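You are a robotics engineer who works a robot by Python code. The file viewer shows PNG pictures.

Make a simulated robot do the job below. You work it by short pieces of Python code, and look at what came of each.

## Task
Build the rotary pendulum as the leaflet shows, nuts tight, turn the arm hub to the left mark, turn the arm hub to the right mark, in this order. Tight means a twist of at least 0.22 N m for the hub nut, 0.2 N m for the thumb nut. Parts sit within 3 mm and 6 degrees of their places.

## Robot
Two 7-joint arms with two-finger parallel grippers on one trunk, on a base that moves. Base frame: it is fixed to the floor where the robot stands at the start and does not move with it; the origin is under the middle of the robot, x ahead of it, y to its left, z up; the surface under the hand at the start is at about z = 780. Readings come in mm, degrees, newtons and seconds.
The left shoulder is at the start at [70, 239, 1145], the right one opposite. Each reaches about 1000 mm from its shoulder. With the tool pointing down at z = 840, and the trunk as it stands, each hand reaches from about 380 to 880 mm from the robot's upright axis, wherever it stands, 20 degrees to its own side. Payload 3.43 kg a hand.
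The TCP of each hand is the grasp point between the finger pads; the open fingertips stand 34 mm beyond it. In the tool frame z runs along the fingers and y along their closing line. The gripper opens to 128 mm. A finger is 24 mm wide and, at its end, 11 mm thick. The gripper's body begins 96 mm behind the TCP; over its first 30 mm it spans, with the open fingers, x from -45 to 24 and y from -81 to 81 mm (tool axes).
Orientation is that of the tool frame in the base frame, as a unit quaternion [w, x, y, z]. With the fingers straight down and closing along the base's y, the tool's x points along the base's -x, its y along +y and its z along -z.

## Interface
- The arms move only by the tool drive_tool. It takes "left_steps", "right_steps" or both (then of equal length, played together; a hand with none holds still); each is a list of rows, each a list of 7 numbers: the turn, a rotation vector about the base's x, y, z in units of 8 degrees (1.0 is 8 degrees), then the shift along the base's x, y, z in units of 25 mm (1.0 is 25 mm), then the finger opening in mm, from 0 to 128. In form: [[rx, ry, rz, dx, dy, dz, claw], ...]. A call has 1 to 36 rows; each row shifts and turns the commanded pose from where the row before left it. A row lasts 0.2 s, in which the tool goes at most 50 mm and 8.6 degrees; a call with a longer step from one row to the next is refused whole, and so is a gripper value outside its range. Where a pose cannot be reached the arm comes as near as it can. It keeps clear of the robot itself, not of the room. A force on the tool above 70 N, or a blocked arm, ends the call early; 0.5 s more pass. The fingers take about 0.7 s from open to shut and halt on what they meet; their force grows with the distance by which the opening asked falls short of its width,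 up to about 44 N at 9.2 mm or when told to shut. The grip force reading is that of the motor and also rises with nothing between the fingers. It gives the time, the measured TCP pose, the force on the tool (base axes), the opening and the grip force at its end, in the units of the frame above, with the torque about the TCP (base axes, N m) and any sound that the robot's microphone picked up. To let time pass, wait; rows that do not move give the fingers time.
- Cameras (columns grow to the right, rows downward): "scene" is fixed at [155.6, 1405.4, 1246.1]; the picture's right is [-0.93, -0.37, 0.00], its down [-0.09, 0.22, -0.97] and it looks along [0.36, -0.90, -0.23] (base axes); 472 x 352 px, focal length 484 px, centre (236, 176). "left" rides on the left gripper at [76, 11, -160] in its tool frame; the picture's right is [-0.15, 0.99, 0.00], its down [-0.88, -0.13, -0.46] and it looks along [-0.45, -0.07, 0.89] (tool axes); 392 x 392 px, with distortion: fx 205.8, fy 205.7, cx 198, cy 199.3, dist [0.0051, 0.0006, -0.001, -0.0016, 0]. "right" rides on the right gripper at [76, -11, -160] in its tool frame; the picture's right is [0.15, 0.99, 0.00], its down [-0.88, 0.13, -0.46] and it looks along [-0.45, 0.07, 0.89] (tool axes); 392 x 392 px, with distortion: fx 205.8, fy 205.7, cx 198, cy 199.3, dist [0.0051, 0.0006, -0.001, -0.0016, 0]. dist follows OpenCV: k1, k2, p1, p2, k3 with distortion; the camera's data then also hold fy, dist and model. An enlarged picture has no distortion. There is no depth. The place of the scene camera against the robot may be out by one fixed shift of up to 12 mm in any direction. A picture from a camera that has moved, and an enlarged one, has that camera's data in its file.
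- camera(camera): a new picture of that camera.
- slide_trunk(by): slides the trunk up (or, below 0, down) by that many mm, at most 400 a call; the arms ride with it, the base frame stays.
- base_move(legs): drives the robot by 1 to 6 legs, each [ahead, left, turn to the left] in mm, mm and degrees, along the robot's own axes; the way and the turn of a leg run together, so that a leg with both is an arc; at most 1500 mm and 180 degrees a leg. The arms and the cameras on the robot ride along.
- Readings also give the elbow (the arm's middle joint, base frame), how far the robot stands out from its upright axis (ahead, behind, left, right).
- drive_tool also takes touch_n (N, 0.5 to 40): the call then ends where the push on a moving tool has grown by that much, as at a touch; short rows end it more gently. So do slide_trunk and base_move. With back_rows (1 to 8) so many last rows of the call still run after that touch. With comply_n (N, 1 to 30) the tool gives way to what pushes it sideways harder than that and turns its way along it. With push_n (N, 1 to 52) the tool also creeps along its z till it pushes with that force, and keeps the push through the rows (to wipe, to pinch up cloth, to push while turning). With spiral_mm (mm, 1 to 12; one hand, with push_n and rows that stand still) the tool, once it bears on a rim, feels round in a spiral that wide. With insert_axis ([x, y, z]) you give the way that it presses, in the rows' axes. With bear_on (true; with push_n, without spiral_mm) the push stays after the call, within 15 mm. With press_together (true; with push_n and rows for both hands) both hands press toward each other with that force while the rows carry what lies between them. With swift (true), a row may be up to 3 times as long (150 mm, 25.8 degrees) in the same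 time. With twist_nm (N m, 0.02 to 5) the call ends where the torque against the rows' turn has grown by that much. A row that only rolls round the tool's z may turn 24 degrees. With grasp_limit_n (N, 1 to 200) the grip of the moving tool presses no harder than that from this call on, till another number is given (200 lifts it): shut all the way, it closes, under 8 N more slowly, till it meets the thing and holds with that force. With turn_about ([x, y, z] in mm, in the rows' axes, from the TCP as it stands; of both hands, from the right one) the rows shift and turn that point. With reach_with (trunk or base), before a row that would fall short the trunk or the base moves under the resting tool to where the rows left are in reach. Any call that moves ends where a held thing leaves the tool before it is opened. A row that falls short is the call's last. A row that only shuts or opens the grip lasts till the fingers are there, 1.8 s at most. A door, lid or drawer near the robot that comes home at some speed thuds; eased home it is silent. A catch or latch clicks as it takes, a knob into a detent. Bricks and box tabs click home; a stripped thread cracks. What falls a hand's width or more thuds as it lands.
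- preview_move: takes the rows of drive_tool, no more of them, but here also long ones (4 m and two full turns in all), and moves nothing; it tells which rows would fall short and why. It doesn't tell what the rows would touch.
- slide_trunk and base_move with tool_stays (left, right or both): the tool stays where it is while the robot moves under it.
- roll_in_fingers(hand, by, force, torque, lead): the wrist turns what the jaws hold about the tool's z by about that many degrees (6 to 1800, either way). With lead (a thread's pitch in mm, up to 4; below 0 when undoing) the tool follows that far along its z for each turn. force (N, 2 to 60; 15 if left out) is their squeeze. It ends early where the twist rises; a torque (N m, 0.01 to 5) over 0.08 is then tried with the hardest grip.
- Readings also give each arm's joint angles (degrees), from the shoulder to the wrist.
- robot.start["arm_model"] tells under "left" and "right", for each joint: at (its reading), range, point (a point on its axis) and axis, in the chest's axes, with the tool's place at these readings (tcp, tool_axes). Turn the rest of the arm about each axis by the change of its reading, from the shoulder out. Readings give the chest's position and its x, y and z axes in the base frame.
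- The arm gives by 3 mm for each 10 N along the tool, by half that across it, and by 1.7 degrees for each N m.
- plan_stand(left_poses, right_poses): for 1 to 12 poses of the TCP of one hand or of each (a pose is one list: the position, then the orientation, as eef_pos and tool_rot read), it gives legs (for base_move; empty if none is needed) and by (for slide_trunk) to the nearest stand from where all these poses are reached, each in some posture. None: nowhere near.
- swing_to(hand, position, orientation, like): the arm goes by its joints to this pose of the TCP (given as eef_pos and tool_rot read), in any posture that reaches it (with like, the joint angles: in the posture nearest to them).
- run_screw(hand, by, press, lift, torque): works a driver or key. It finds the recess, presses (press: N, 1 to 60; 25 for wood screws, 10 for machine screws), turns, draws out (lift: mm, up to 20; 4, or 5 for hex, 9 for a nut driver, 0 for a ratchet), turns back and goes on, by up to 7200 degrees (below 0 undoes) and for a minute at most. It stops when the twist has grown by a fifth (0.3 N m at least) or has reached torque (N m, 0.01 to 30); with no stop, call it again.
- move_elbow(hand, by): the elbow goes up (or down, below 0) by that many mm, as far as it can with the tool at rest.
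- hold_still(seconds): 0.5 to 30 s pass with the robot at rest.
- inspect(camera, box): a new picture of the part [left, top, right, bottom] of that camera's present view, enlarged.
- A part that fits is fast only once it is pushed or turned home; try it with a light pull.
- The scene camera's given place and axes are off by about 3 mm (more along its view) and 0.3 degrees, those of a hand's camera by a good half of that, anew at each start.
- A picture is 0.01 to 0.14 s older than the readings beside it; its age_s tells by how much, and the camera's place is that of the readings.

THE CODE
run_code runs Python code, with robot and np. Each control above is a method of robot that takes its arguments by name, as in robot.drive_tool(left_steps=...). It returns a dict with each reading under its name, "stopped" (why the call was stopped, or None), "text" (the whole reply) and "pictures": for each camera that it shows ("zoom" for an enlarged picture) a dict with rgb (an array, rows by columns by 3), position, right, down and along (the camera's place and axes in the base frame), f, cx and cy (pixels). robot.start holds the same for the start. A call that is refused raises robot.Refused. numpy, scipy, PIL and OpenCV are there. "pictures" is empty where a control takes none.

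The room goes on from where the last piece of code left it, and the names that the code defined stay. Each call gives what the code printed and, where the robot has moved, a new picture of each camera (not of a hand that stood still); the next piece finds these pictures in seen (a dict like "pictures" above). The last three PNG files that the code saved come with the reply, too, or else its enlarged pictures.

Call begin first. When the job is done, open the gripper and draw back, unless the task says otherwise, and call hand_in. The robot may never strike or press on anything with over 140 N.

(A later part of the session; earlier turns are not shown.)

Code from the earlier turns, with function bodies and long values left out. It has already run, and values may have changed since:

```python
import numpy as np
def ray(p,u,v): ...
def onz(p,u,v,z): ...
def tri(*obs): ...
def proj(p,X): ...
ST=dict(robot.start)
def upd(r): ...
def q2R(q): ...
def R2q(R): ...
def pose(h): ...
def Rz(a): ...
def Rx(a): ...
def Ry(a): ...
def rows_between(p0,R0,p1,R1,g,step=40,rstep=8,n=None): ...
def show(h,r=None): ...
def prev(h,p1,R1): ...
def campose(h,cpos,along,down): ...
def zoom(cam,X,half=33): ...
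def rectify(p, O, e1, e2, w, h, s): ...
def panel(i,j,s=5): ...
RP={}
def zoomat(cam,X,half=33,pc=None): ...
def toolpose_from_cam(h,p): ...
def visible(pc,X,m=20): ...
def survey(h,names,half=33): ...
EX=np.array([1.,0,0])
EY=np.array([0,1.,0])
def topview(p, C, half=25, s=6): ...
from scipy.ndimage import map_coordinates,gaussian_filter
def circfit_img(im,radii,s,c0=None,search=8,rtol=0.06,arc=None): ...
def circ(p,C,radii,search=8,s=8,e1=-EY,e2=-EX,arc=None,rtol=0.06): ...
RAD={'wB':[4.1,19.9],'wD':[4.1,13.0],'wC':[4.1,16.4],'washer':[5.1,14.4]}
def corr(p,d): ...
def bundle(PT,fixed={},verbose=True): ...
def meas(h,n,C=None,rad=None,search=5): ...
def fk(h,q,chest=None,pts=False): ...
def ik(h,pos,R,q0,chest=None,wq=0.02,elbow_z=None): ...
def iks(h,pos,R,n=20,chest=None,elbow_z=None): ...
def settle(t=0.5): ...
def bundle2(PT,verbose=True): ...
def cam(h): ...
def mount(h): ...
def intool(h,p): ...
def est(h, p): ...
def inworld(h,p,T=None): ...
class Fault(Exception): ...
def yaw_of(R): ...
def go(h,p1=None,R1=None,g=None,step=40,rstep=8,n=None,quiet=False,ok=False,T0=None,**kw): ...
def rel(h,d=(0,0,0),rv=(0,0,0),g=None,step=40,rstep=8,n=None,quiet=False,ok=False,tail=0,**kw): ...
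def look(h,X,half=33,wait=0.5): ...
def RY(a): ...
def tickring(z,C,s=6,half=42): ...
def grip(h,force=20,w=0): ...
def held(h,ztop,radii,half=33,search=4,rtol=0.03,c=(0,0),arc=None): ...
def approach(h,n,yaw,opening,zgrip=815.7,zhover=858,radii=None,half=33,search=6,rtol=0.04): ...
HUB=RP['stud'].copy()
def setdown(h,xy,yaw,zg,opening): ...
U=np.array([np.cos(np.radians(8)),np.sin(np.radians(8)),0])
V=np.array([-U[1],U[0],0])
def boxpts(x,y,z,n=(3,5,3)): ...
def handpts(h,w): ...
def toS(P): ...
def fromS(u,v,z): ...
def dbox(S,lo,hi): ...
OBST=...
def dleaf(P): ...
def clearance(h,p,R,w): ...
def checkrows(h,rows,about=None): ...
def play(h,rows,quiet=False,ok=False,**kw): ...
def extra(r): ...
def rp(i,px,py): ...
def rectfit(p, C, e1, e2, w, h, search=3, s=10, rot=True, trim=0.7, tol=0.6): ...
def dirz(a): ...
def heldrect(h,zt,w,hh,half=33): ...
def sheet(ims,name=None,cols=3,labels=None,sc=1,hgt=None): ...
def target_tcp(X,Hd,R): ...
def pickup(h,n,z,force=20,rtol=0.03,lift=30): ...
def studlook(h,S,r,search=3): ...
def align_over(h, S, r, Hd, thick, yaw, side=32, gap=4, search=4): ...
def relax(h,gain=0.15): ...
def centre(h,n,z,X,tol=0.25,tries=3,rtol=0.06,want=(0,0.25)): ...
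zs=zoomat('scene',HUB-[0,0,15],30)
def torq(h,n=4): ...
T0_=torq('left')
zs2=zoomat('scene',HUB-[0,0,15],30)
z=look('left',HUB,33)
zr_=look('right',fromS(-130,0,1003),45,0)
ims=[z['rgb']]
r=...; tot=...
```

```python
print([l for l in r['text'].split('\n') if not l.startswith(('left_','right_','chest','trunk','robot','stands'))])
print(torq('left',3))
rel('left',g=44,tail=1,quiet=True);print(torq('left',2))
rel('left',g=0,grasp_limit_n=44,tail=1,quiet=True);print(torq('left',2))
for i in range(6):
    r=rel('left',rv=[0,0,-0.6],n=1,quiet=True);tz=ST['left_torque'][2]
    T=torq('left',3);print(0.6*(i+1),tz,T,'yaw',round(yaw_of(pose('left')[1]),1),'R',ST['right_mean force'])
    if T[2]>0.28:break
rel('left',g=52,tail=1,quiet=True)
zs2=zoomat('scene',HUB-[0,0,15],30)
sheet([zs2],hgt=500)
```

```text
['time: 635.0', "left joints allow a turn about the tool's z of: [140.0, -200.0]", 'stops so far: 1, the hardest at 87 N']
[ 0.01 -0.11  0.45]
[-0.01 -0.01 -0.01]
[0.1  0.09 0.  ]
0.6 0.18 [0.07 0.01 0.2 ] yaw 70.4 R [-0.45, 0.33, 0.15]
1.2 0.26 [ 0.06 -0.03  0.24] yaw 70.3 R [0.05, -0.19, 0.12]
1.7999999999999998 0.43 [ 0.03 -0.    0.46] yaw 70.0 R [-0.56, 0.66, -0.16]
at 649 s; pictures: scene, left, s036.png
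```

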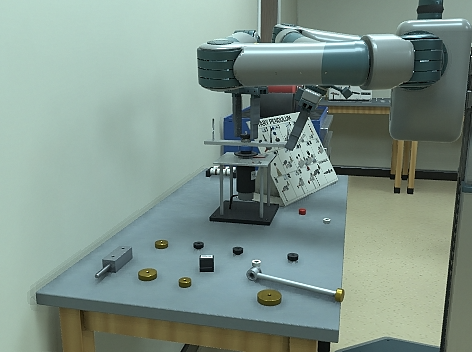

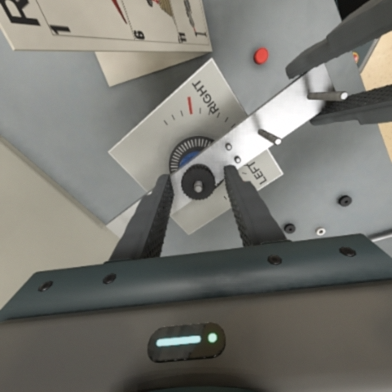

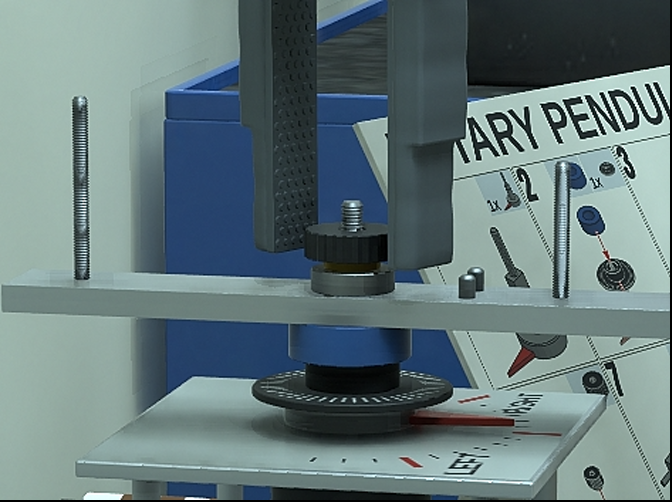

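```python
rel('left',[0,0,25],step=6,quiet=True);rel('left',[0,0,50],step=20,quiet=True)
go('left',[660,250,1130],RY(72),step=25,quiet=True)
go('left',[560,500,1100],RY(30),step=30,quiet=True,g=72)
go('left',[440,578,930],RY(8),step=25);print(ST['left_joint angles'],ST['left_elbow'])
for n in('wA','wB','wC','wD'):RP[n][2]=792
RP['wA'][:2]=[420,577]
z=look('left',RP['wA'],40)
X,rs,im=circ(z,RP['wA'],[4.15,23.3],search=8,rtol=0.05);print(X,rs);RP['wA']=X;RAD['wA']=list(rs)
z,X,im=approach('left','wA',8,68,zgrip=815.5,half=40)
sheet([z,im],hgt=450)
```

```text
left t 658.4 pos [439.6 576.8 931.3] z [ 0.01 -0.   -1.  ] y [-0.14  0.99 -0.  ] F [-0.9, -0.2, -0.1] T [-0.03, -0.01, 0.04] w 72.2 gf 0.1 stop None
[75.9, 104.1, -90.7, 124.7, -95.7, 75.8, -150.7] [115.3, 662.9, 1254.0]
[418.72 577.37 792.  ] [ 4.22 23.59]
wA hover [418.23 578.39 792.  ] [ 4.25 23.87] [418.36 578.77 857.77]
wA near [417.4  578.06 792.  ] [ 4.22 23.74] [418.2  577.7  832.85]
wA down [418.29 578.   792.  ] [ 4.24 23.59] [417.54 578.24 815.04] in tool [-0.79 -0.44 23.04]
at 665 s; pictures: scene, left, s037.png
```

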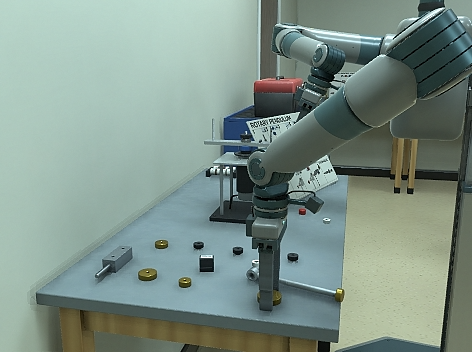

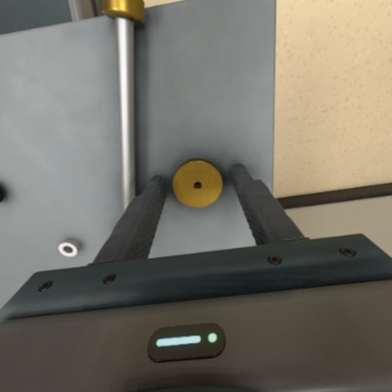

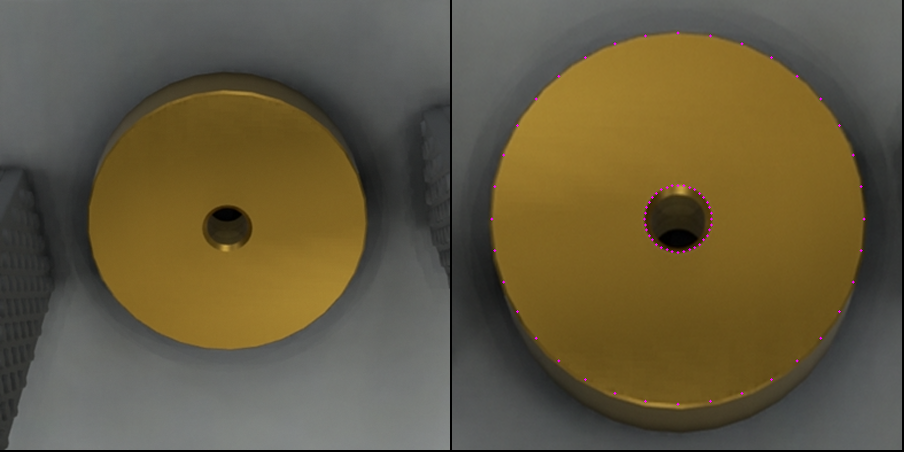

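```python
z,X=centre('left','wA',z,X,tol=0.5,tries=1,rtol=0.03)
Hd,im0=pickup('left','wA',z,force=25)
WS=fromS(100,-0.9,1069.9)
go('left',[470,560,950],RY(8),step=25,quiet=True)
go('left',[640,380,1140],RY(8),step=25,quiet=True);print(ST['left_joint angles'],ST['left_elbow'])
z1,X,im1=align_over('left',WS,2.0,Hd,12,8,side=38);WS=np.array([X[0],X[1],1069.9]);print(toS(WS))
r=rel('left',[0,0,-15],step=1,touch_n=3,ok=True)
z,X,rs,im=studlook('left',WS,2.0,2);t,R=z['T'];print(X,rs,t,X-(t+R@Hd),ST['left_mean force'])
sheet([im0,z1,im1,z],hgt=400,cols=4)
```

```text
centre [-0.2   0.45 22.34] 814.3434697305922
wA held [ 0.35  0.36 22.32] [ 4.24 23.84] w 47.1 F [-0.04, -0.18, -1.16]
[91.2, 63.0, -71.2, 113.0, -81.8, 107.7, -120.7] [414.0, 605.9, 1270.1]
stud [ 751.62   96.93 1069.9 ] [2.03] tcp [ 788.33   99.63 1108.23] tilt [0.002, -0.005]
[  99.93    0.53 1069.9 ]
left t 684.6 pos [ 752.6   96.5 1094.2] z [-0.   -0.01 -1.  ] y [-0.14  0.99 -0.01] F [-1.7, -0.2, -0.6] T [-0.02, 0.05, 0.03] w 47.1 gf 25.8 stop None
[ 752.22   97.02 1069.9 ] [2.05] [ 752.36   97.23 1093.5 ] [ 0.26 -0.4  -1.28] [-1.43, -0.61, -1.21]
at 685 s; pictures: scene, left, s038.png
```

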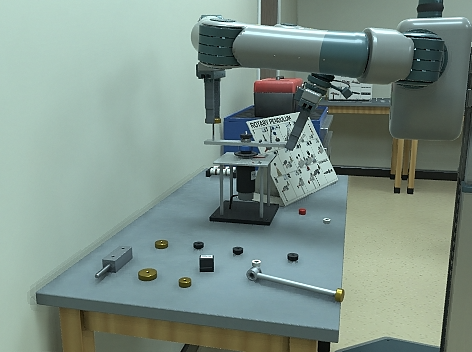

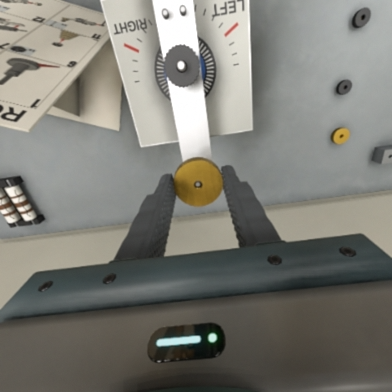

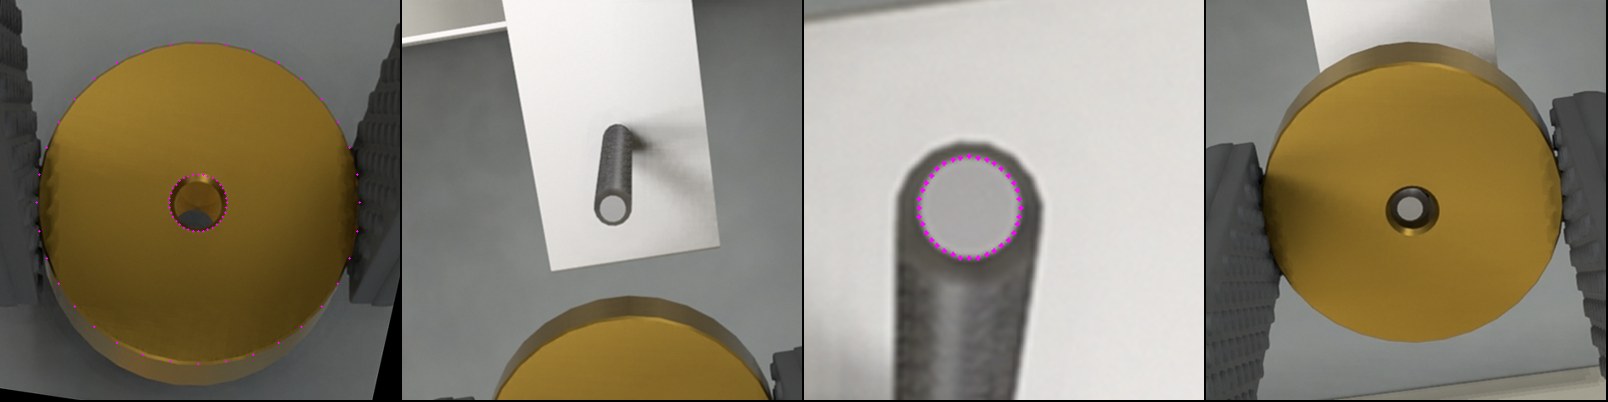

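```python
def slide_down(h,zexp,opening,zup,stage=20):
    while True:
        zc=pose(h)[0][2];dz=min(stage,zc-(zexp+4))
        if dz<2:break
        r=rel(h,relax(h,0.2)+[0,0,-dz],step=2.5,touch_n=6,ok=True,quiet=True);settle()
        print('  z',pose(h)[0][2],ST[h+'_mean force'],r['stopped'] and 'STOP')
        if r['stopped']: raise Fault('early stop')
    r=rel(h,relax(h,0.2)+[0,0,-(pose(h)[0][2]-zexp+4)],step=0.8,touch_n=4,ok=True,quiet=True);settle()
    zz=est(h,cam(h))[0][2];print('  seat at',round(zz,1),'expected',round(zexp,1),ST[h+'_mean force'],r['stopped'] and 'touch')
    if abs(zz-zexp)>2.2 or not(r['stopped'] or ST[h+'_mean force'][2]>1.5): raise Fault('seat unclear')
    rel(h,g=opening,tail=1,quiet=True)
    rel(h,[0,0,15],step=5,quiet=True);rel(h,[0,0,zup-pose(h)[0][2]],step=15,quiet=True)
    return zz
def weight(n,below,opening,yaw=8,thick=12):
    C=RP[n]
    go('left',[(C[0]+750)/2,330,1130],RY(yaw),g=opening,step=30,quiet=True)
    go('left',[C[0],C[1],930],RY(yaw),step=30,quiet=True)
    z,X,im=approach('left',n,yaw,opening,zgrip=815.7,half=36)
    z,X=centre('left',n,z,X,tol=0.6,tries=1,rtol=0.03)
    Hd,im0=pickup('left',n,z,force=25)
    go('left',[C[0],C[1]-10,930],RY(yaw),step=25,quiet=True)
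    go('left',[(C[0]+750)/2,330,1130],RY(yaw),step=25,quiet=True)
    z1,X,im1=align_over('left',WS,2.0,Hd,thick,yaw,side=RAD[n][1]+14)
    r=rel('left',[0,0,-15],step=1,touch_n=3,ok=True,quiet=True)
    z,X,rs,im=studlook('left',WS,2.0,2);t,R=z['T'];print('start',t,X-(t+R@Hd),ST['left_mean force'])
    if r['stopped']: sheet([im0,z1,im1,z],hgt=400,cols=4);raise Fault('did not start on the stud')
    slide_down('left',below+thick+Hd[2],opening,1125)
    return [im0,z]
slide_down('left',1006.3+12+Hd[2],68,1125)
RAD['wB']=[4.22,19.8];RAD['wC']=[4.22,16.4];RAD['wD']=[4.22,13.0]
ims=weight('wB',1018.3,60)
zs=zoomat('scene',WS-[0,0,40],30)
sheet(ims+[zs],hgt=450)
```

```text
z 1072.7 [-0.48, -0.06, -1.54] None
  z 1054.7 [-0.23, 0.1, -2.06] None
  z 1044.0 [-1.36, 0.58, -1.17] None
  seat at 1040.3 expected 1040.6 [-1.04, -0.23, -2.23] touch
wB hover [698.24 574.75 792.  ] [ 4.23 20.41] [698.34 574.56 858.76]
wB near [697.84 575.27 792.  ] [ 4.24 20.18] [697.54 575.43 832.54]
wB down [697.16 575.12 792.  ] [ 4.27 20.2 ] [696.89 574.48 816.8 ] in tool [-0.53  0.44 24.8 ]
wB held [ 0.06  0.34 24.83] [ 4.27 20.43] w 40.2 F [0.32, -0.44, -1.03]
stud [ 752.26   95.82 1069.9 ] [2.03] tcp [ 785.13  100.74 1110.6 ] tilt [0.003, -0.002]
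start [ 752.24   96.03 1096.48] [ 0.49  0.23 -1.75] [-0.26, -0.05, -1.7]
  z 1076.5 [0.4, 0.2, -1.0] None
  z 1058.4 [-0.03, -0.13, -0.88] None
  seat at 1053.5 expected 1055.1 [0.21, -0.34, 0.68] touch
at 737 s; pictures: scene, left, s039.png
```

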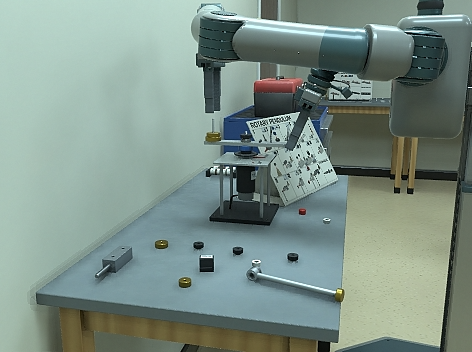

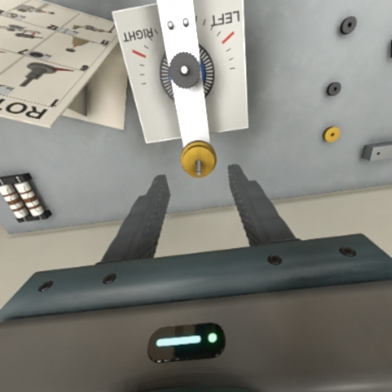

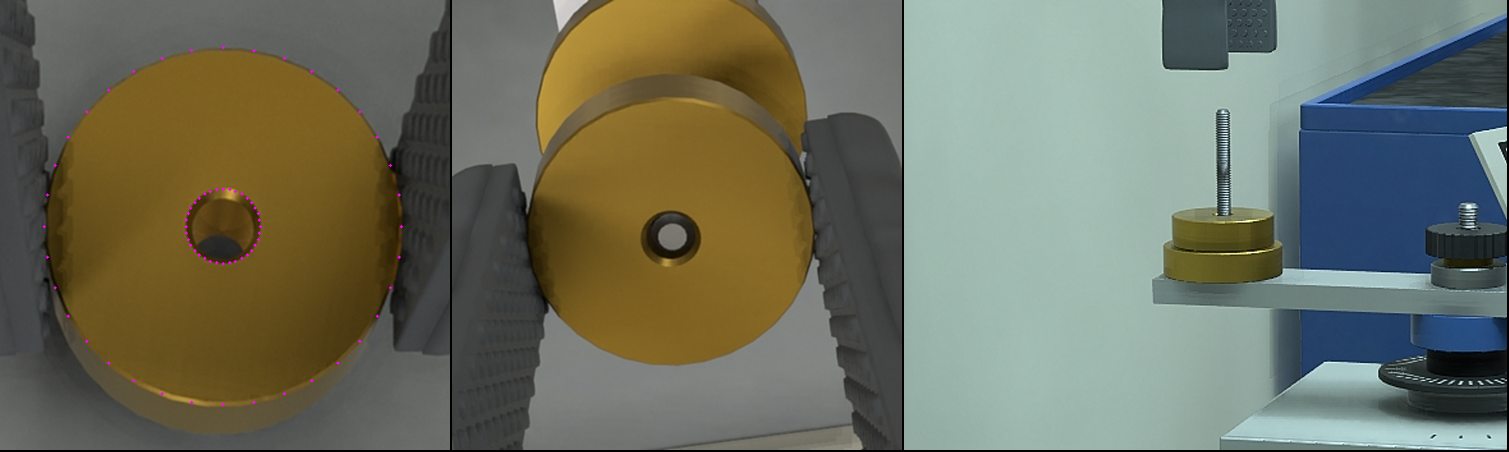

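```python
RAD['wC']=[4.24,16.7];RAD['wD']=[4.24,13.2]
ims=weight('wC',1029.8,54)
ims+=weight('wD',1041.6,48)
zs=zoomat('scene',WS-[0,0,40],30)
sheet(ims+[zs],hgt=350,cols=5);print(ST['left_joint angles'])
```

```text
wC hover [759.69 407.95 792.  ] [ 4.25 16.88] [760.37 406.14 858.57]
wC near [759.81 407.96 792.  ] [ 4.26 16.93] [759.98 408.81 834.46]
wC down [759.91 408.53 792.  ] [ 4.25 16.66] [760.03 408.03 815.01] in tool [ 0.01  0.4  23.02]
wC held [-0.16  0.34 23.04] [ 4.26 16.58] w 33.1 F [0.12, 0.09, -0.5]
stud [ 751.56   97.42 1069.9 ] [2.03] tcp [ 782.6   102.16 1108.84] tilt [0.002, -0.002]
start [ 752.26   96.89 1093.3 ] [-0.15 -0.12 -0.36] [-1.69, -0.18, -0.08]
  z 1073.5 [-1.78, -0.71, -0.23] None
  z 1069.9 [-0.07, 0.34, -0.72] None
  seat at 1064.2 expected 1064.8 [-0.05, -0.2, 0.35] touch
wD hover [603.23 579.59 792.  ] [ 4.22 13.39] [603.9  577.82 856.8 ]
wD near [604.25 579.05 792.  ] [ 4.25 13.42] [603.53 579.11 834.78]
wD down [604.57 579.34 792.  ] [ 4.25 13.14] [604.08 579.76 815.44] in tool [-0.44 -0.25 23.44]
  centre [-0.32  0.1  23.24] 815.2408959208245
wD held [ 0.24  0.27 23.24] [ 4.27 13.13] w 25.9 F [0.19, -0.04, -0.35]
stud [ 752.83   96.84 1069.9 ] [2.02] tcp [ 780.17  100.33 1109.1 ] tilt [-0.01, -0.004]
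start [ 751.82   97.37 1094.33] [ 0.44 -0.13 -1.19] [0.0, 0.08, -0.6]
  z 1080.0 [-0.27, -0.08, -0.93] None
  seat at 1076.0 expected 1076.8 [0.89, -0.35, 0.75] touch
[97.9, 24.5, -83.9, 90.2, -82.4, 99.7, -105.3]
at 811 s; pictures: scene, left, s040.png
```

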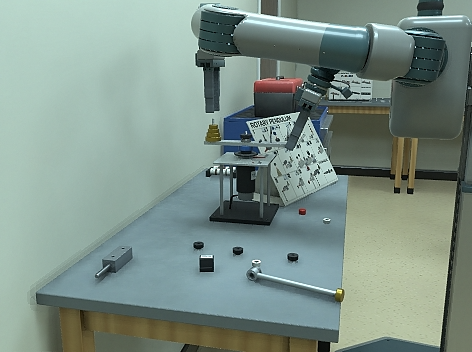

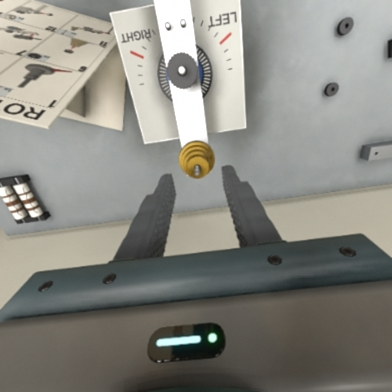

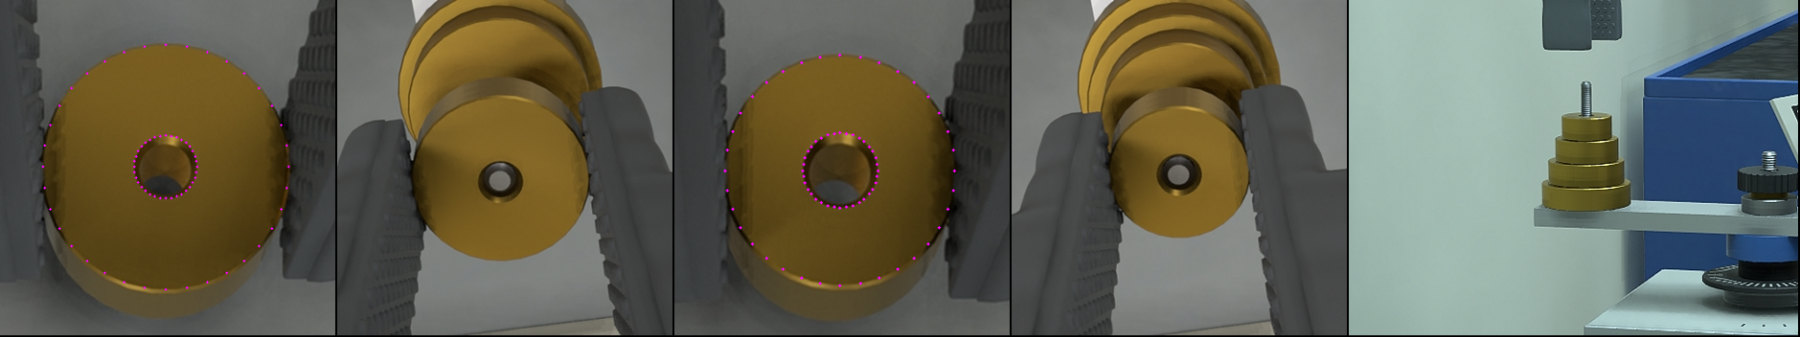

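```python
OBST['weights']=((75,-25,1000),(125,25,1072))
for n in('nut1','nut2','nut4'):RAD[n]=[4.0,12.45]
def fetch_nut(n,yaw=98,via=None):
    C=RP[n];via=via or [(C[0]+700)/2,330,1135]
    go('left',via,RY(yaw),g=46,step=30,quiet=True)
    go('left',[C[0],C[1],930],RY(yaw),step=30,quiet=True)
    z,X,im=approach('left',n,yaw,46,zgrip=816.5,rtol=0.06)
    z,X=centre('left',n,z,X,tol=0.3,want=(0,0.3))
    Hd,im0=pickup('left',n,z,force=20,rtol=0.05)
    go('left',[C[0],C[1],930],RY(yaw),step=25,quiet=True)
    go('left',via,RY(yaw),step=25,quiet=True)
    return Hd,im0
Hd,im0=fetch_nut('nut4')
z1,X,im1=align_over('left',WS,2.0,Hd,14,98,side=28)
r=rel('left',[0,0,-21],step=0.7,touch_n=3,ok=True)
z=look('left',WS,33);t,R=z['T'];print(t,'nut bottom',t[2]-Hd[2]-14,ST['left_mean force'],ST['left_joint angles'],R[:2,2].round(3).tolist())
zs=zoomat('scene',WS-[0,0,20],30)
sheet([im0,z1,z,zs],hgt=400,cols=4)
```

```text
nut4 hover [665.43 384.72 794.  ] [ 4.   12.52] [666.57 384.76 858.7 ]
nut4 near [665.64 384.41 794.  ] [ 4.01 12.49] [665.57 384.74 832.71]
nut4 down [666.1  385.91 794.  ] [ 4.02 12.49] [666.35 385.08 817.53] in tool [-0.82  0.08 23.54]
  centre [-0.01  0.14 24.09] 818.0860554646983
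nut4 held [-0.2   0.4  24.01] [ 4.06 12.42] w 24.8 F [-0.51, -0.15, -0.12]
stud [ 751.02   96.04 1069.9 ] [2.] tcp [ 748.28  124.36 1110.79] tilt [-0.004, 0.004]
left t 841.7 pos [ 751.4   96.  1096. ] z [-0.01  0.   -1.  ] y [-0.99 -0.13  0.01] F [-1.3, -0.8, 1.0] T [-0.03, 0.06, 0.02] w 24.7 gf 16.4 stop stopped in row 29 (left hand): the force on the tool changed by as much as was asked; the commanded pose now lies on the row's line, as far along as the tool got
[ 750.77   96.35 1094.82] nut bottom 1056.8032558575587 [-1.15, -1.14, 0.37] [98.2, 25.1, -88.4, 91.8, -82.4, 95.0, -15.1] [-0.006, 0.002]
at 842 s; pictures: scene, left, s041.png
```

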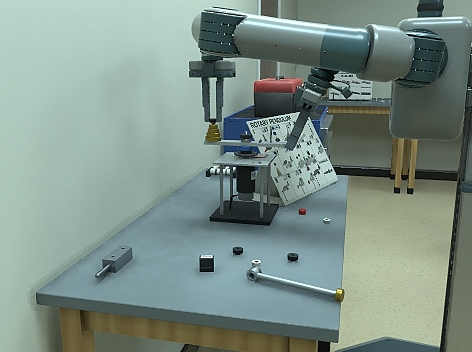

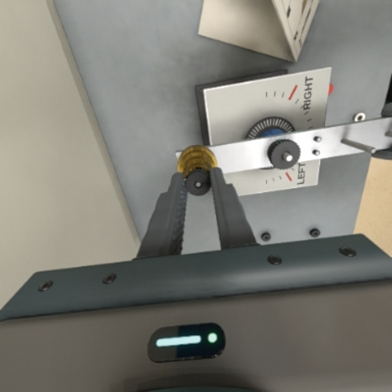

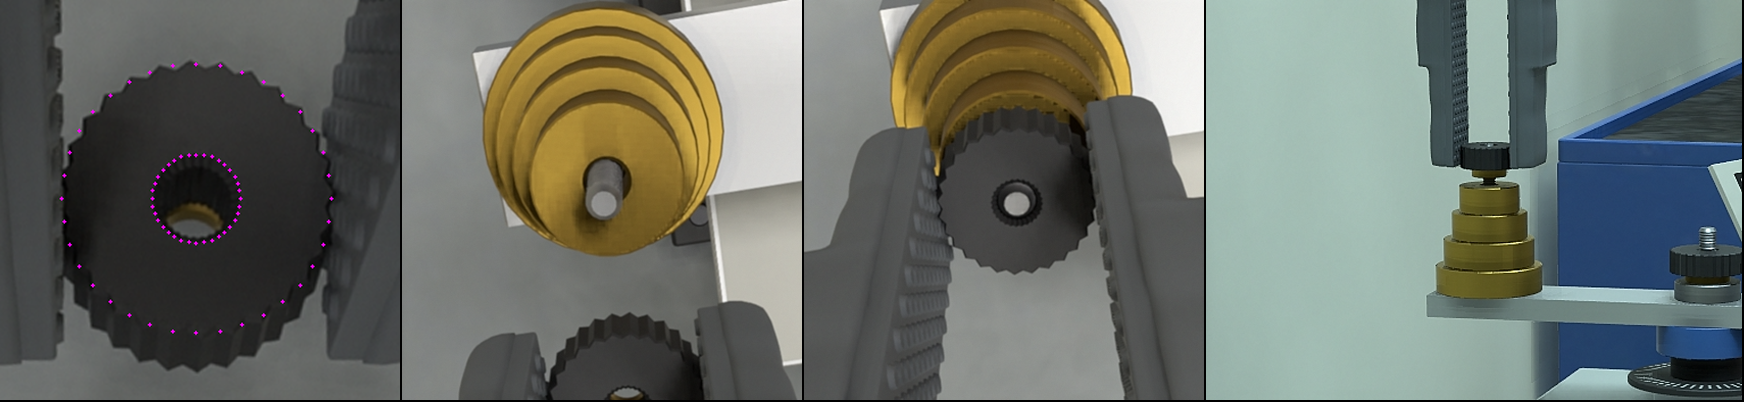

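```python
def sounds(r): return [l for l in r['text'].split('\n') if not l.startswith(('left','right','chest','trunk','robot','stands','time','stops so'))]
def run_down(h,S,lead=1.0):
    rel(h,relax(h,0.2),quiet=True)
    j7=ST[h+'_joint angles'][6];a=min(140,j7+160)
    r=rel(h,rv=[0,0,-a],rstep=7,push_n=3,twist_nm=0.15,ok=True,quiet=True);settle()
    print('started',a,pose(h)[0],ST[h+'_mean force'],ST[h+'_torque'],r['stopped'])
    rel(h,relax(h,0.2),quiet=True)
    r=upd(robot.roll_in_fingers(hand=h,by=720,force=15,lead=lead));print(sounds(r),pose(h)[0])
    if r['fingers rolled']>710:
        rel(h,[0,0,-1.0],quiet=True)
        r=upd(robot.roll_in_fingers(hand=h,by=1080,force=15,lead=lead));print(sounds(r),pose(h)[0])
    return r
r=run_down('left',WS)
z=look('left',WS,33);t,R=z['T'];X,rs,im=circ(z,WS,[2.0],search=2,s=14);print(t,R.T@(X-t),ST['left_joint angles'],ST['left_elbow'])
zs=zoomat('scene',WS-[0,0,20],30)
sheet([z,zs],hgt=500)
```

```text
started 140 [ 750.4   96.6 1095.4] [-2.11, -0.29, 2.6] [-0.01, 0.09, -0.02] None
['fingers rolled: 720.0', 'strokes: 6'] [ 750.1   96.8 1093.4]
['fingers rolled: 601.0', 'strokes: 8'] [ 752.3   97.2 1088.3]
[ 752.32   96.98 1087.96] [-0.26  0.45 18.06] [88.8, 24.2, -75.9, 92.8, -91.2, 103.9, -35.7] [593.3, 388.5, 1249.8]
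at 961 s; pictures: scene, left, s042.png
```

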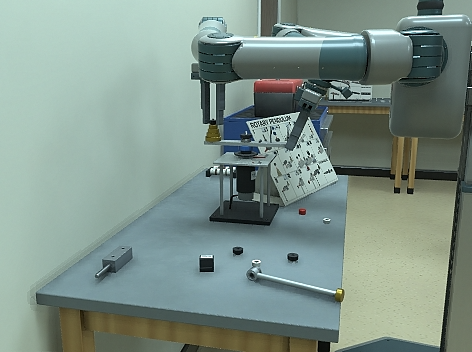

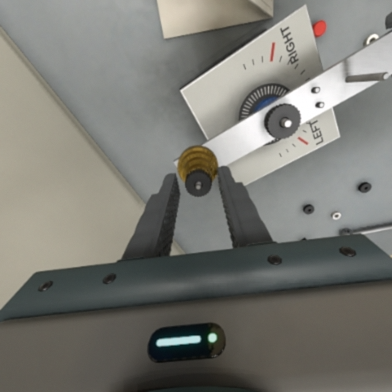

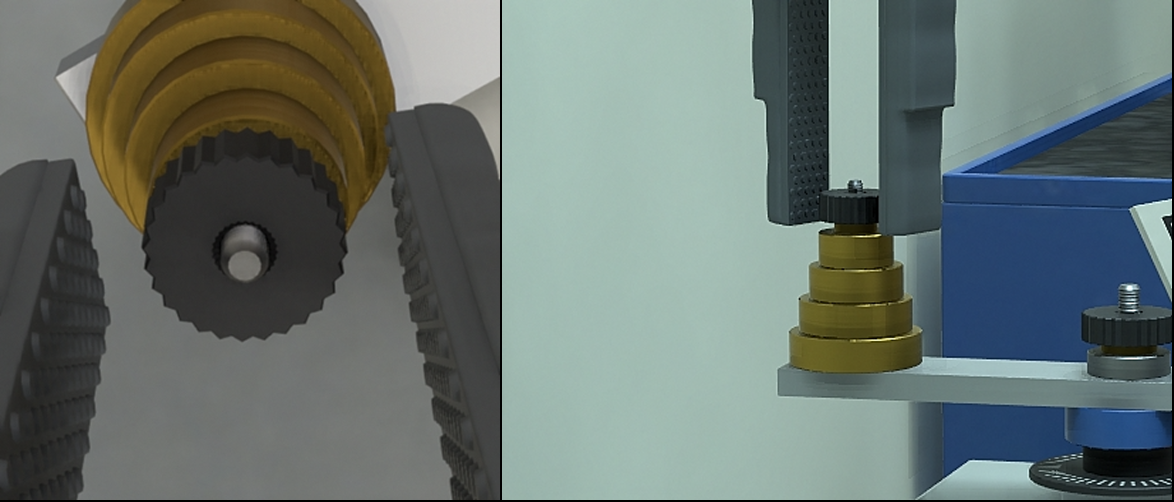

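```python
def tighten(h,goal=0.3,stepdeg=3,maxdeg=110):
    rel(h,g=0,grasp_limit_n=44,tail=1,quiet=True);settle();rel(h,relax(h,0.15),quiet=True)
    tot=0
    while tot<maxdeg and ST[h+'_joint angles'][6]>-160:
        r=rel(h,rv=[0,0,-stepdeg],n=2,quiet=True,twist_nm=0.55,ok=True);tot+=stepdeg;tz=ST[h+'_torque'][2]
        T=torq(h,2);print(tot,tz,T[2].round(2),'yaw',round(yaw_of(pose(h)[1]),1),ST[h+'_mean force'],sounds(r),'STOP' if r['stopped'] else '')
        if T[2]>goal:
            T=torq(h,4);print('  holds',T[2].round(2))
            if T[2]>goal:return True
        if T[2]>0.2: stepdeg=1.0
        else: stepdeg=3
    return False
rel('left',[0,0,2.5],quiet=True)
okk=tighten('left');print(okk)
```

```text
3 0.22 0.06 yaw 73.4 [2.36, -0.71, 1.11] [] 
6 0.34 0.06 yaw 70.5 [-0.88, -0.95, 0.51] [] 
9 0.24 0.08 yaw 67.7 [1.79, -0.34, 0.51] [] 
12 0.34 0.07 yaw 64.5 [2.44, -0.13, 1.44] [] 
15 0.26 0.1 yaw 61.7 [2.24, -0.5, 1.1] [] 
18 0.27 0.16 yaw 58.6 [1.72, -0.34, 1.57] [] 
21 0.29 0.08 yaw 55.4 [1.92, -0.32, 1.17] [] 
24 0.3 0.1 yaw 52.6 [1.9, 0.0, 1.11] [] 
27 0.3 0.15 yaw 49.4 [1.91, -0.11, 1.89] [] 
30 0.33 0.08 yaw 46.5 [2.43, -0.35, 1.23] [] 
33 0.25 0.1 yaw 43.4 [1.87, -0.12, 1.44] [] 
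36 0.3 0.12 yaw 40.5 [2.25, -0.16, 1.9] [] 
39 0.31 0.06 yaw 37.6 [2.14, -0.32, 0.97] [] 
42 0.3 0.08 yaw 34.7 [2.42, 0.09, 1.11] [] 
45 0.3 0.16 yaw 31.3 [2.29, 0.14, 1.76] [] 
48 0.32 0.07 yaw 28.6 [2.53, 0.13, 1.07] [] 
51 0.28 0.08 yaw 25.4 [2.75, -0.39, 1.41] [] 
54 0.36 0.14 yaw 22.5 [2.09, -0.24, 1.39] [] 
57 0.36 0.1 yaw 19.6 [2.34, -0.68, 1.16] [] 
60 0.41 0.18 yaw 16.6 [2.68, -0.52, 1.44] [] 
63 0.32 0.11 yaw 13.4 [2.55, -0.36, 0.75] [] 
66 0.35 0.16 yaw 10.6 [2.5, -0.26, 1.56] [] 
69 0.37 0.1 yaw 7.6 [2.09, -0.43, 2.13] [] 
72 0.41 0.12 yaw 4.5 [3.12, -1.45, 1.24] [] 
75 0.32 0.15 yaw 1.6 [2.9, -1.71, 1.09] [] 
78 0.36 0.16 yaw -1.4 [-0.22, -2.34, 1.03] [] 
81 0.27 0.13 yaw -4.6 [-1.21, -1.24, 1.06] [] 
84 0.27 0.12 yaw -7.3 [2.15, -0.95, 1.02] [] 
87 0.27 0.11 yaw -10.4 [0.65, -1.12, 1.15] [] 
90 0.14 0.04 yaw -13.6 [1.79, -0.54, 0.49] [] 
93 0.19 0.08 yaw -16.7 [-1.23, -1.47, 0.56] [] 
96 0.28 0.22 yaw -19.2 [-0.76, -1.88, 1.25] [] 
97.0 0.28 0.17 yaw -20.4 [1.78, -1.06, 1.44] [] 
100.0 0.34 0.26 yaw -23.1 [1.33, -0.99, 1.72] [] 
101.0 0.42 0.22 yaw -24.5 [-0.84, -1.72, 1.47] [] 
102.0 0.35 0.21 yaw -25.4 [-1.02, -2.03, 0.86] [] 
103.0 0.33 0.25 yaw -26.1 [-1.07, -1.96, 0.35] [] 
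104.0 0.32 0.25 yaw -27.5 [-1.19, -2.57, 0.53] [] 
105.0 0.35 0.31 yaw -28.4 [-1.04, -3.78, 0.15] [] 
  holds 0.28
106.0 0.35 0.26 yaw -29.2 [-0.67, -2.24, 1.25] [] 
107.0 0.32 0.26 yaw -30.3 [-1.41, -2.35, 0.52] [] 
108.0 0.22 0.26 yaw -31.2 [2.29, -2.18, 0.24] [] 
109.0 0.32 0.22 yaw -32.6 [-1.09, -1.91, 0.54] [] 
110.0 0.28 0.2 yaw -33.4 [-1.29, -1.59, 0.49] [] 
False
at 1053 s; pictures: scene, left
```

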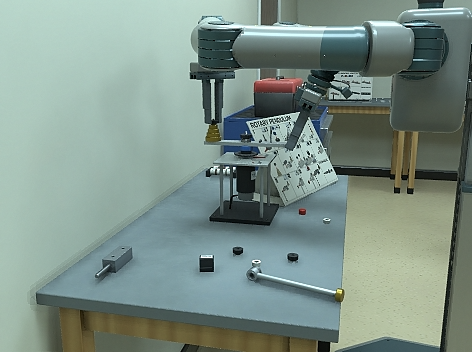

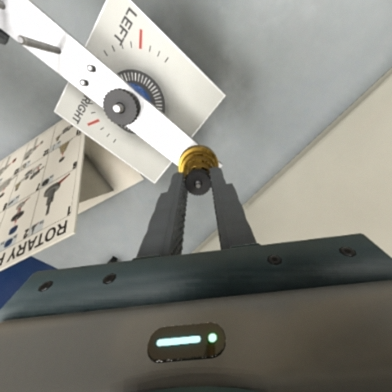

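```python
def knurl(h,C,rad,N=None,show_=False):
    z=look(h,C,33,0);X,rs,im=circ(z,C,rad,search=2.5,rtol=0.06)
    s=12;half=rad[1]+3;im=topview(z,X,half,s);g=im.mean(-1).astype(float)
    th=np.radians(np.arange(0,360,0.5));t,R=z['T']
    back=np.degrees(np.arctan2(-R[1,0],-R[0,0]))
    w=np.clip(np.cos(th-np.radians(back))-0.45,0,None)  # the side away from the camera
    prof=np.mean([map_coordinates(g,[(half-r_*np.cos(th))*s,(half-r_*np.sin(th))*s],order=1) for r_ in np.linspace(rs[1]-0.5,rs[1]+0.5,7)],0)
    prof=prof-gaussian_filter(prof,20,mode='wrap')
    F={n:(w*prof*np.exp(1j*n*th)).sum() for n in range(18,40)}
    if N is None: N=max(F,key=lambda n:abs(F[n]))
    return N,np.degrees(np.angle(F[N]))/N,abs(F[N]),im,yaw_of(R)
NT=np.array([WS[0],WS[1],1067.5])
rel('left',g=42,tail=1,quiet=True);settle()
k=knurl('left',NT,RAD['nut4']);print(k[:3],k[4]);N=k[0];ims=[k[3]]
rel('left',rv=[0,0,120],quiet=True);settle()
k=knurl('left',NT,RAD['nut4']);print(k[:3],k[4]);ims.append(k[3])
z,X,rs,im=studlook('left',WS,2.0,2);t,R=z['T'];l=R.T@(X-t);print(l,t)
sheet(ims,hgt=450)
```

```text
(28, np.float64(-0.8657269197510241), np.float64(735.4464317110778)) -33.92888890548519
(28, np.float64(-0.747663973819661), np.float64(643.9755925418715)) 86.38955336679426
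[ 0.37  0.77 20.57] [ 751.52   98.66 1090.47]
at 1058 s; pictures: scene, left, s043.png
```

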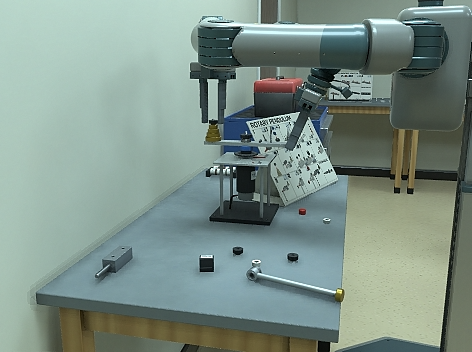

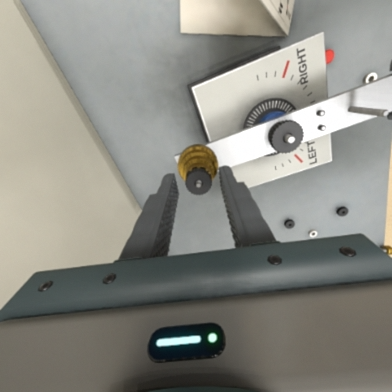

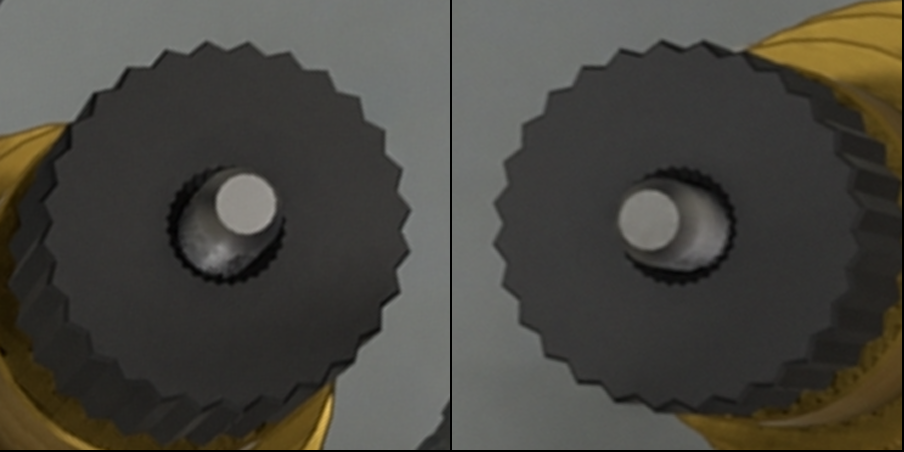

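```python
def tighten2(h,NT,rad,steps,N=28,regrip=True,goal=0.45):
    if regrip:
        rel(h,g=0,grasp_limit_n=200,tail=1,quiet=True);settle();rel(h,relax(h,0.15),quiet=True);settle()
    P_=360/N;k=knurl(h,NT,rad,N);ph=k[1];tot=0;nut=0
    print('grip',ST[h+'_finger_force'],ST[h+'_gripper_width'])
    for sd in steps:
        if ST[h+'_joint angles'][6]<-160:break
        r=rel(h,rv=[0,0,-sd],n=2,quiet=True,twist_nm=0.6,ok=True);tot+=sd;tz=ST[h+'_torque'][2]
        T=torq(h,2);k=knurl(h,NT,rad,N);d_=(k[1]-ph+P_*0.7)%P_-P_*0.7;ph=k[1];nut-=d_
        print('wrist',tot,'nut',round(nut,1),'T',tz,T[2].round(2),'yaw',round(k[4],1),ST[h+'_mean force'],sounds(r),'STOP' if r['stopped'] else '')
        if T[2]>goal:break
rel('left',R@np.array([0.37,0.45,0]),quiet=True)
tighten2('left',NT,RAD['nut4'],[3]*10)
```

```text
grip 43.5 24.6
wrist 3 nut 0.5 T 0.44 0.24 yaw 83.6 [1.33, 0.49, 1.65] [] 
wrist 6 nut 0.7 T 0.38 0.3 yaw 80.9 [0.81, 0.98, 0.29] [] 
wrist 9 nut 0.5 T 0.32 0.29 yaw 78.0 [2.25, -0.24, 0.31] [] 
wrist 12 nut 0.6 T 0.24 0.17 yaw 74.7 [0.97, 0.44, -0.05] [] 
wrist 15 nut 0.5 T 0.28 0.23 yaw 71.8 [2.08, -0.2, 0.26] [] 
wrist 18 nut 0.6 T 0.41 0.34 yaw 68.9 [2.56, -0.43, 0.29] [] 
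wrist 21 nut 0.6 T 0.46 0.42 yaw 66.1 [2.67, -1.41, -0.08] [] 
wrist 24 nut 0.7 T 0.48 0.42 yaw 63.1 [2.54, -0.8, 0.18] [] 
wrist 27 nut 0.7 T 0.43 0.39 yaw 59.9 [3.04, -0.24, 0.14] [] 
wrist 30 nut 0.6 T 0.36 0.34 yaw 57.1 [4.03, -0.71, -0.15] []
at 1080 s; pictures: scene, left, 1291_zoom.png, 1296_zoom.png, 1301_zoom.png
```

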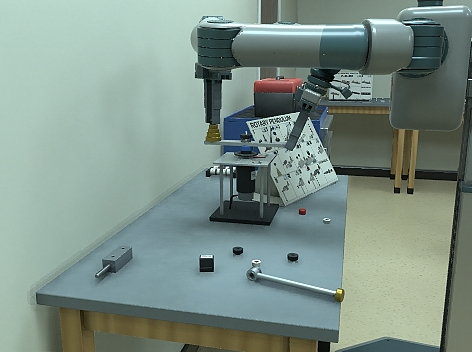

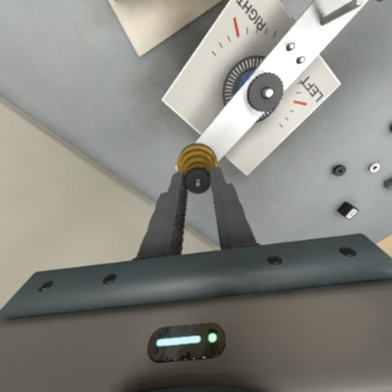

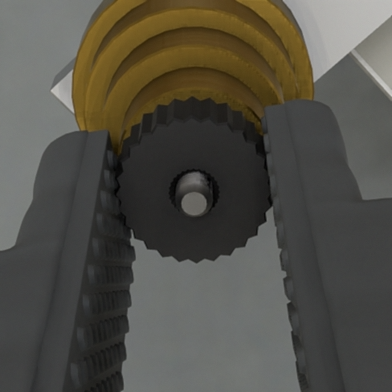

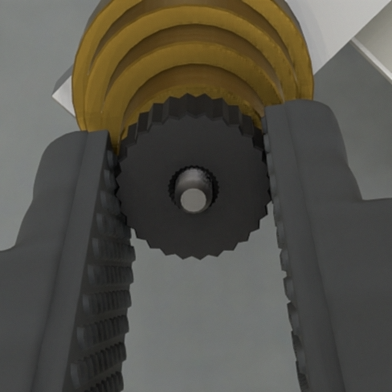

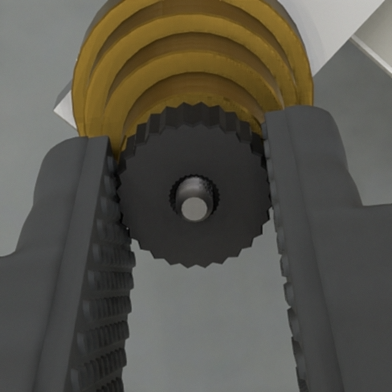

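```python
rel('left',g=46,tail=1,quiet=True);rel('left',[0,0,20],step=6,quiet=True);rel('left',[0,0,25],step=15,quiet=True)
rel('right',g=64,tail=1,quiet=True)
rel('right',[-10,-1.5,35],step=8,quiet=True);rel('right',[-10,-1.5,70],step=20,quiet=True)
go('right',[530,-200,1200],RY(0),step=25);print(ST['right_joint angles'])
go('left',[760,330,1135],RY(57),g=64,step=30,quiet=True)
BV=[]
RP['block']=np.array([790,550,810.])
for pos,yaw in(([790,520,930],8),([780,560,930],98),([760,540,930],188)):
    go('left',pos,RY(yaw),step=25,quiet=True)
    BV.append(look('left',RP['block']+[0,20,0],70))
OB=RP['block']-80*V-40*U
sheet([rectify(z,OB,V,U,200,80,6) for z in BV],cols=1)
```

```text
right t 1090.5 pos [ 530.1 -198.3 1198.1] z [ 0.  0. -1.] y [0. 1. 0.] F [0.5, -0.9, -0.3] T [-0.01, 0.0, 0.01] w 64.5 gf 0.1 stop None
[106.7, 45.7, -74.7, 131.2, -62.9, 102.0, -90.0]
at 1103 s; pictures: scene, right, left, s044.png
```

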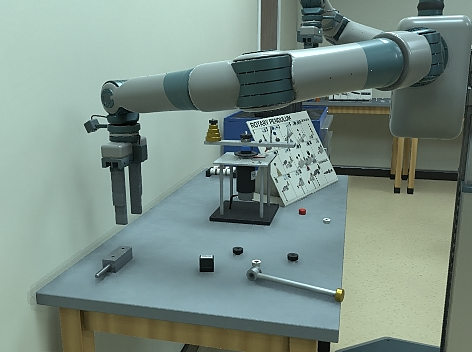

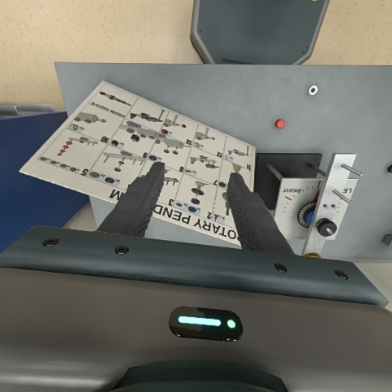

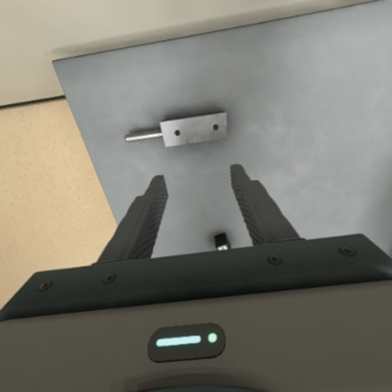

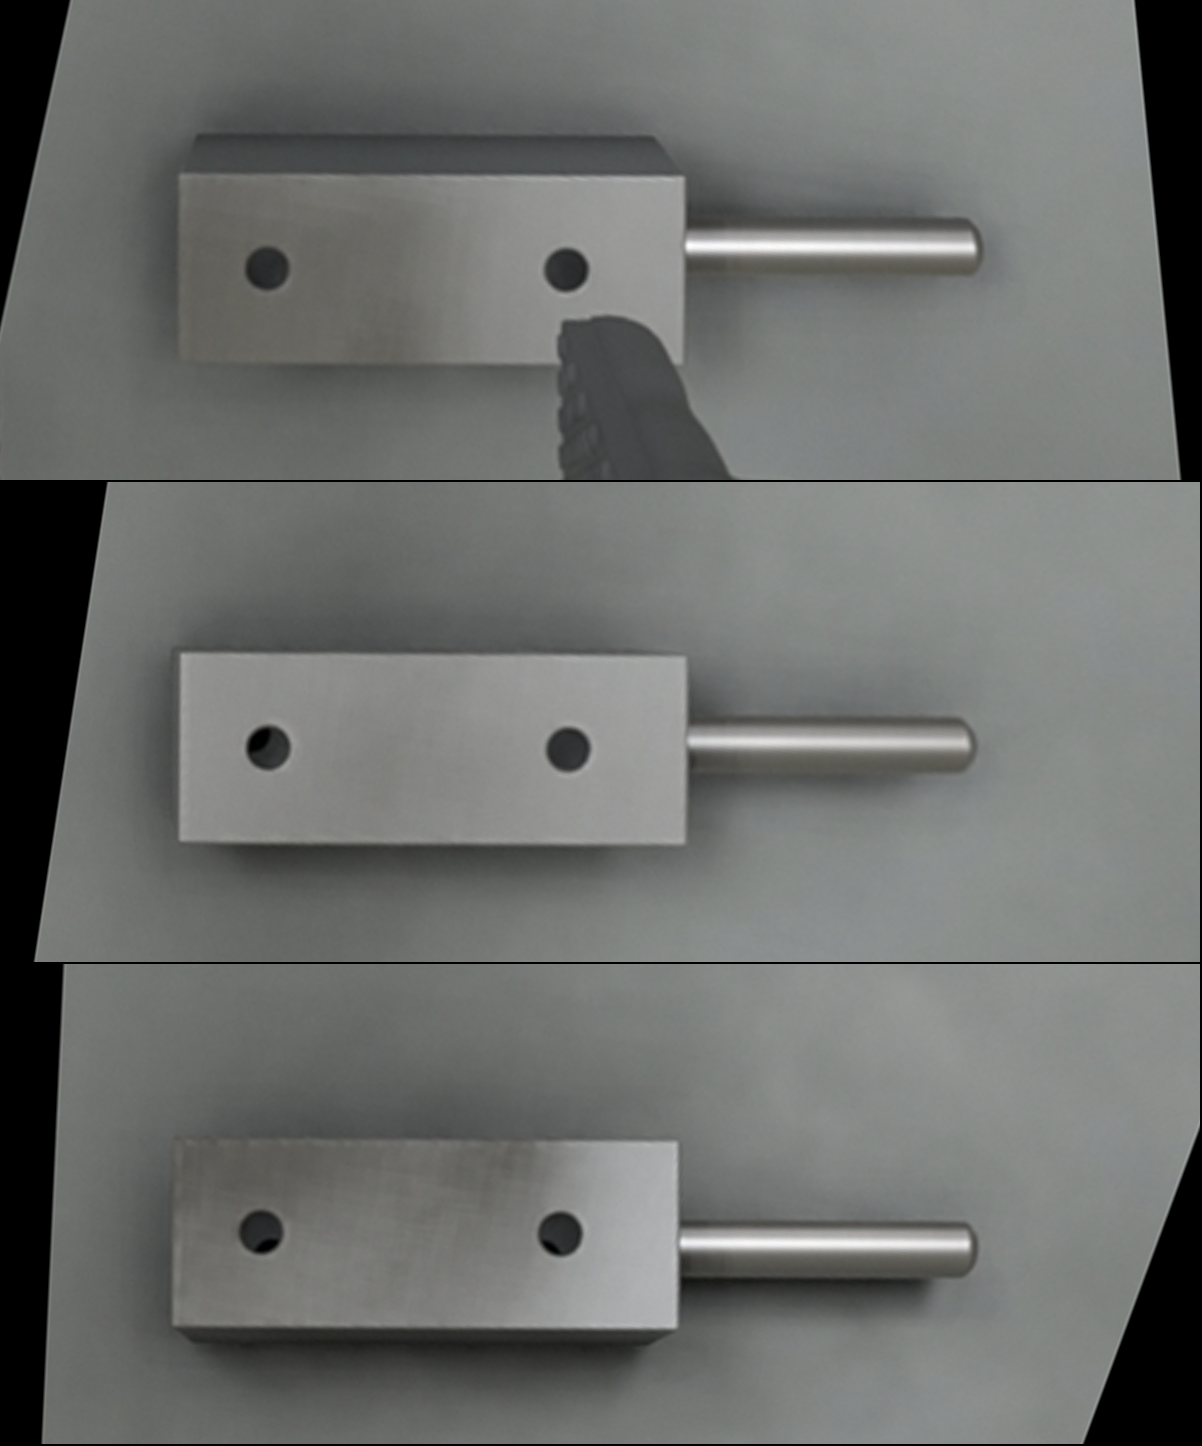

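```python
H1=OB+44.5*V+44.8*U;H2=OB+94.3*V+45*U
def twoholes(z,A_,B_,r=3.7,search=3):
    a,ra,ia=circ(z,A_,[r],search=search,s=12,rtol=0.08);b,rb,ib=circ(z,B_,[r],search=search,s=12,rtol=0.08)
    d=b-a;return a,b,np.degrees(np.arctan2(d[1],d[0])),np.linalg.norm(d),[ia,ib]
M=(H1+H2)/2
go('left',[760,540,930],RY(98),quiet=True,g=54)
go('left',[M[0],M[1],870],RY(97.8),step=12,quiet=True)
z=look('left',M,45);a,b,an,L,ims=twoholes(z,H1,H2);print(a,b,an,L);M=(a+b)/2
go('left',[M[0],M[1],822],RY(an),T0=z['T'],step=4,touch_n=4)
z=look('left',M,45);a,b,an,L,ims=twoholes(z,a,b);t,R=z['T'];print(a,b,an,L,t,yaw_of(R),R.T@((a+b)/2-t))
zt=t[2]-810
grip('left',44);rel('left',[0,0,30],step=8,tail=2);print(ST['left_mean force'])
pc=cam('left');t,R=pose('left');q=intool('left',zoomat('left',t+R@np.array([0,0,zt]),45,pc))
Ha,ra,ia=circ(q,[25,0,zt],[3.7],search=3,s=12,e1=-EY,e2=EX,rtol=0.08);Hb,rb,ib=circ(q,[-25,0,zt],[3.7],search=3,s=12,e1=-EY,e2=EX,rtol=0.08);print(Ha,Hb,ra,rb)
sheet([q,ia,ib],hgt=400)
```

```text
[799.23 515.86 810.  ] [792.66 565.37 810.  ] 97.55143139061839 49.935721024387014
left t 1110.9 pos [795.  540.3 822.5] z [-0.  0. -1.] y [-0.99 -0.14  0.  ] F [0.2, -0.4, 0.2] T [-0.01, 0.0, 0.01] w 54.1 gf 0.0 stop None
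[798.6  516.01 810.  ] [792.04 565.63 810.  ] 97.52418558522525 50.05841857748695 [795.66 540.68 821.63] 97.801735673046 [-0.17  0.3  11.63]
left t 1112.2 pos [795.3 540.6 822.6] z [-0. -0. -1.] y [-0.99 -0.14  0.  ] F [-0.7, 0.2, 2.8] T [0.02, -0.03, 0.03] w 31.5 gf 43.8 stop None
left t 1113.5 pos [796.2 540.8 851.9] z [ 0. -0. -1.] y [-0.99 -0.14  0.  ] F [-0.2, -0.9, -2.7] T [0.0, -0.03, -0.02] w 31.5 gf 43.9 stop None
[-0.11, -0.3, -1.77]
[25.35  0.51 11.63] [-24.68   0.3   11.63] [3.76] [3.64]
at 1114 s; pictures: scene, left, s045.png
```

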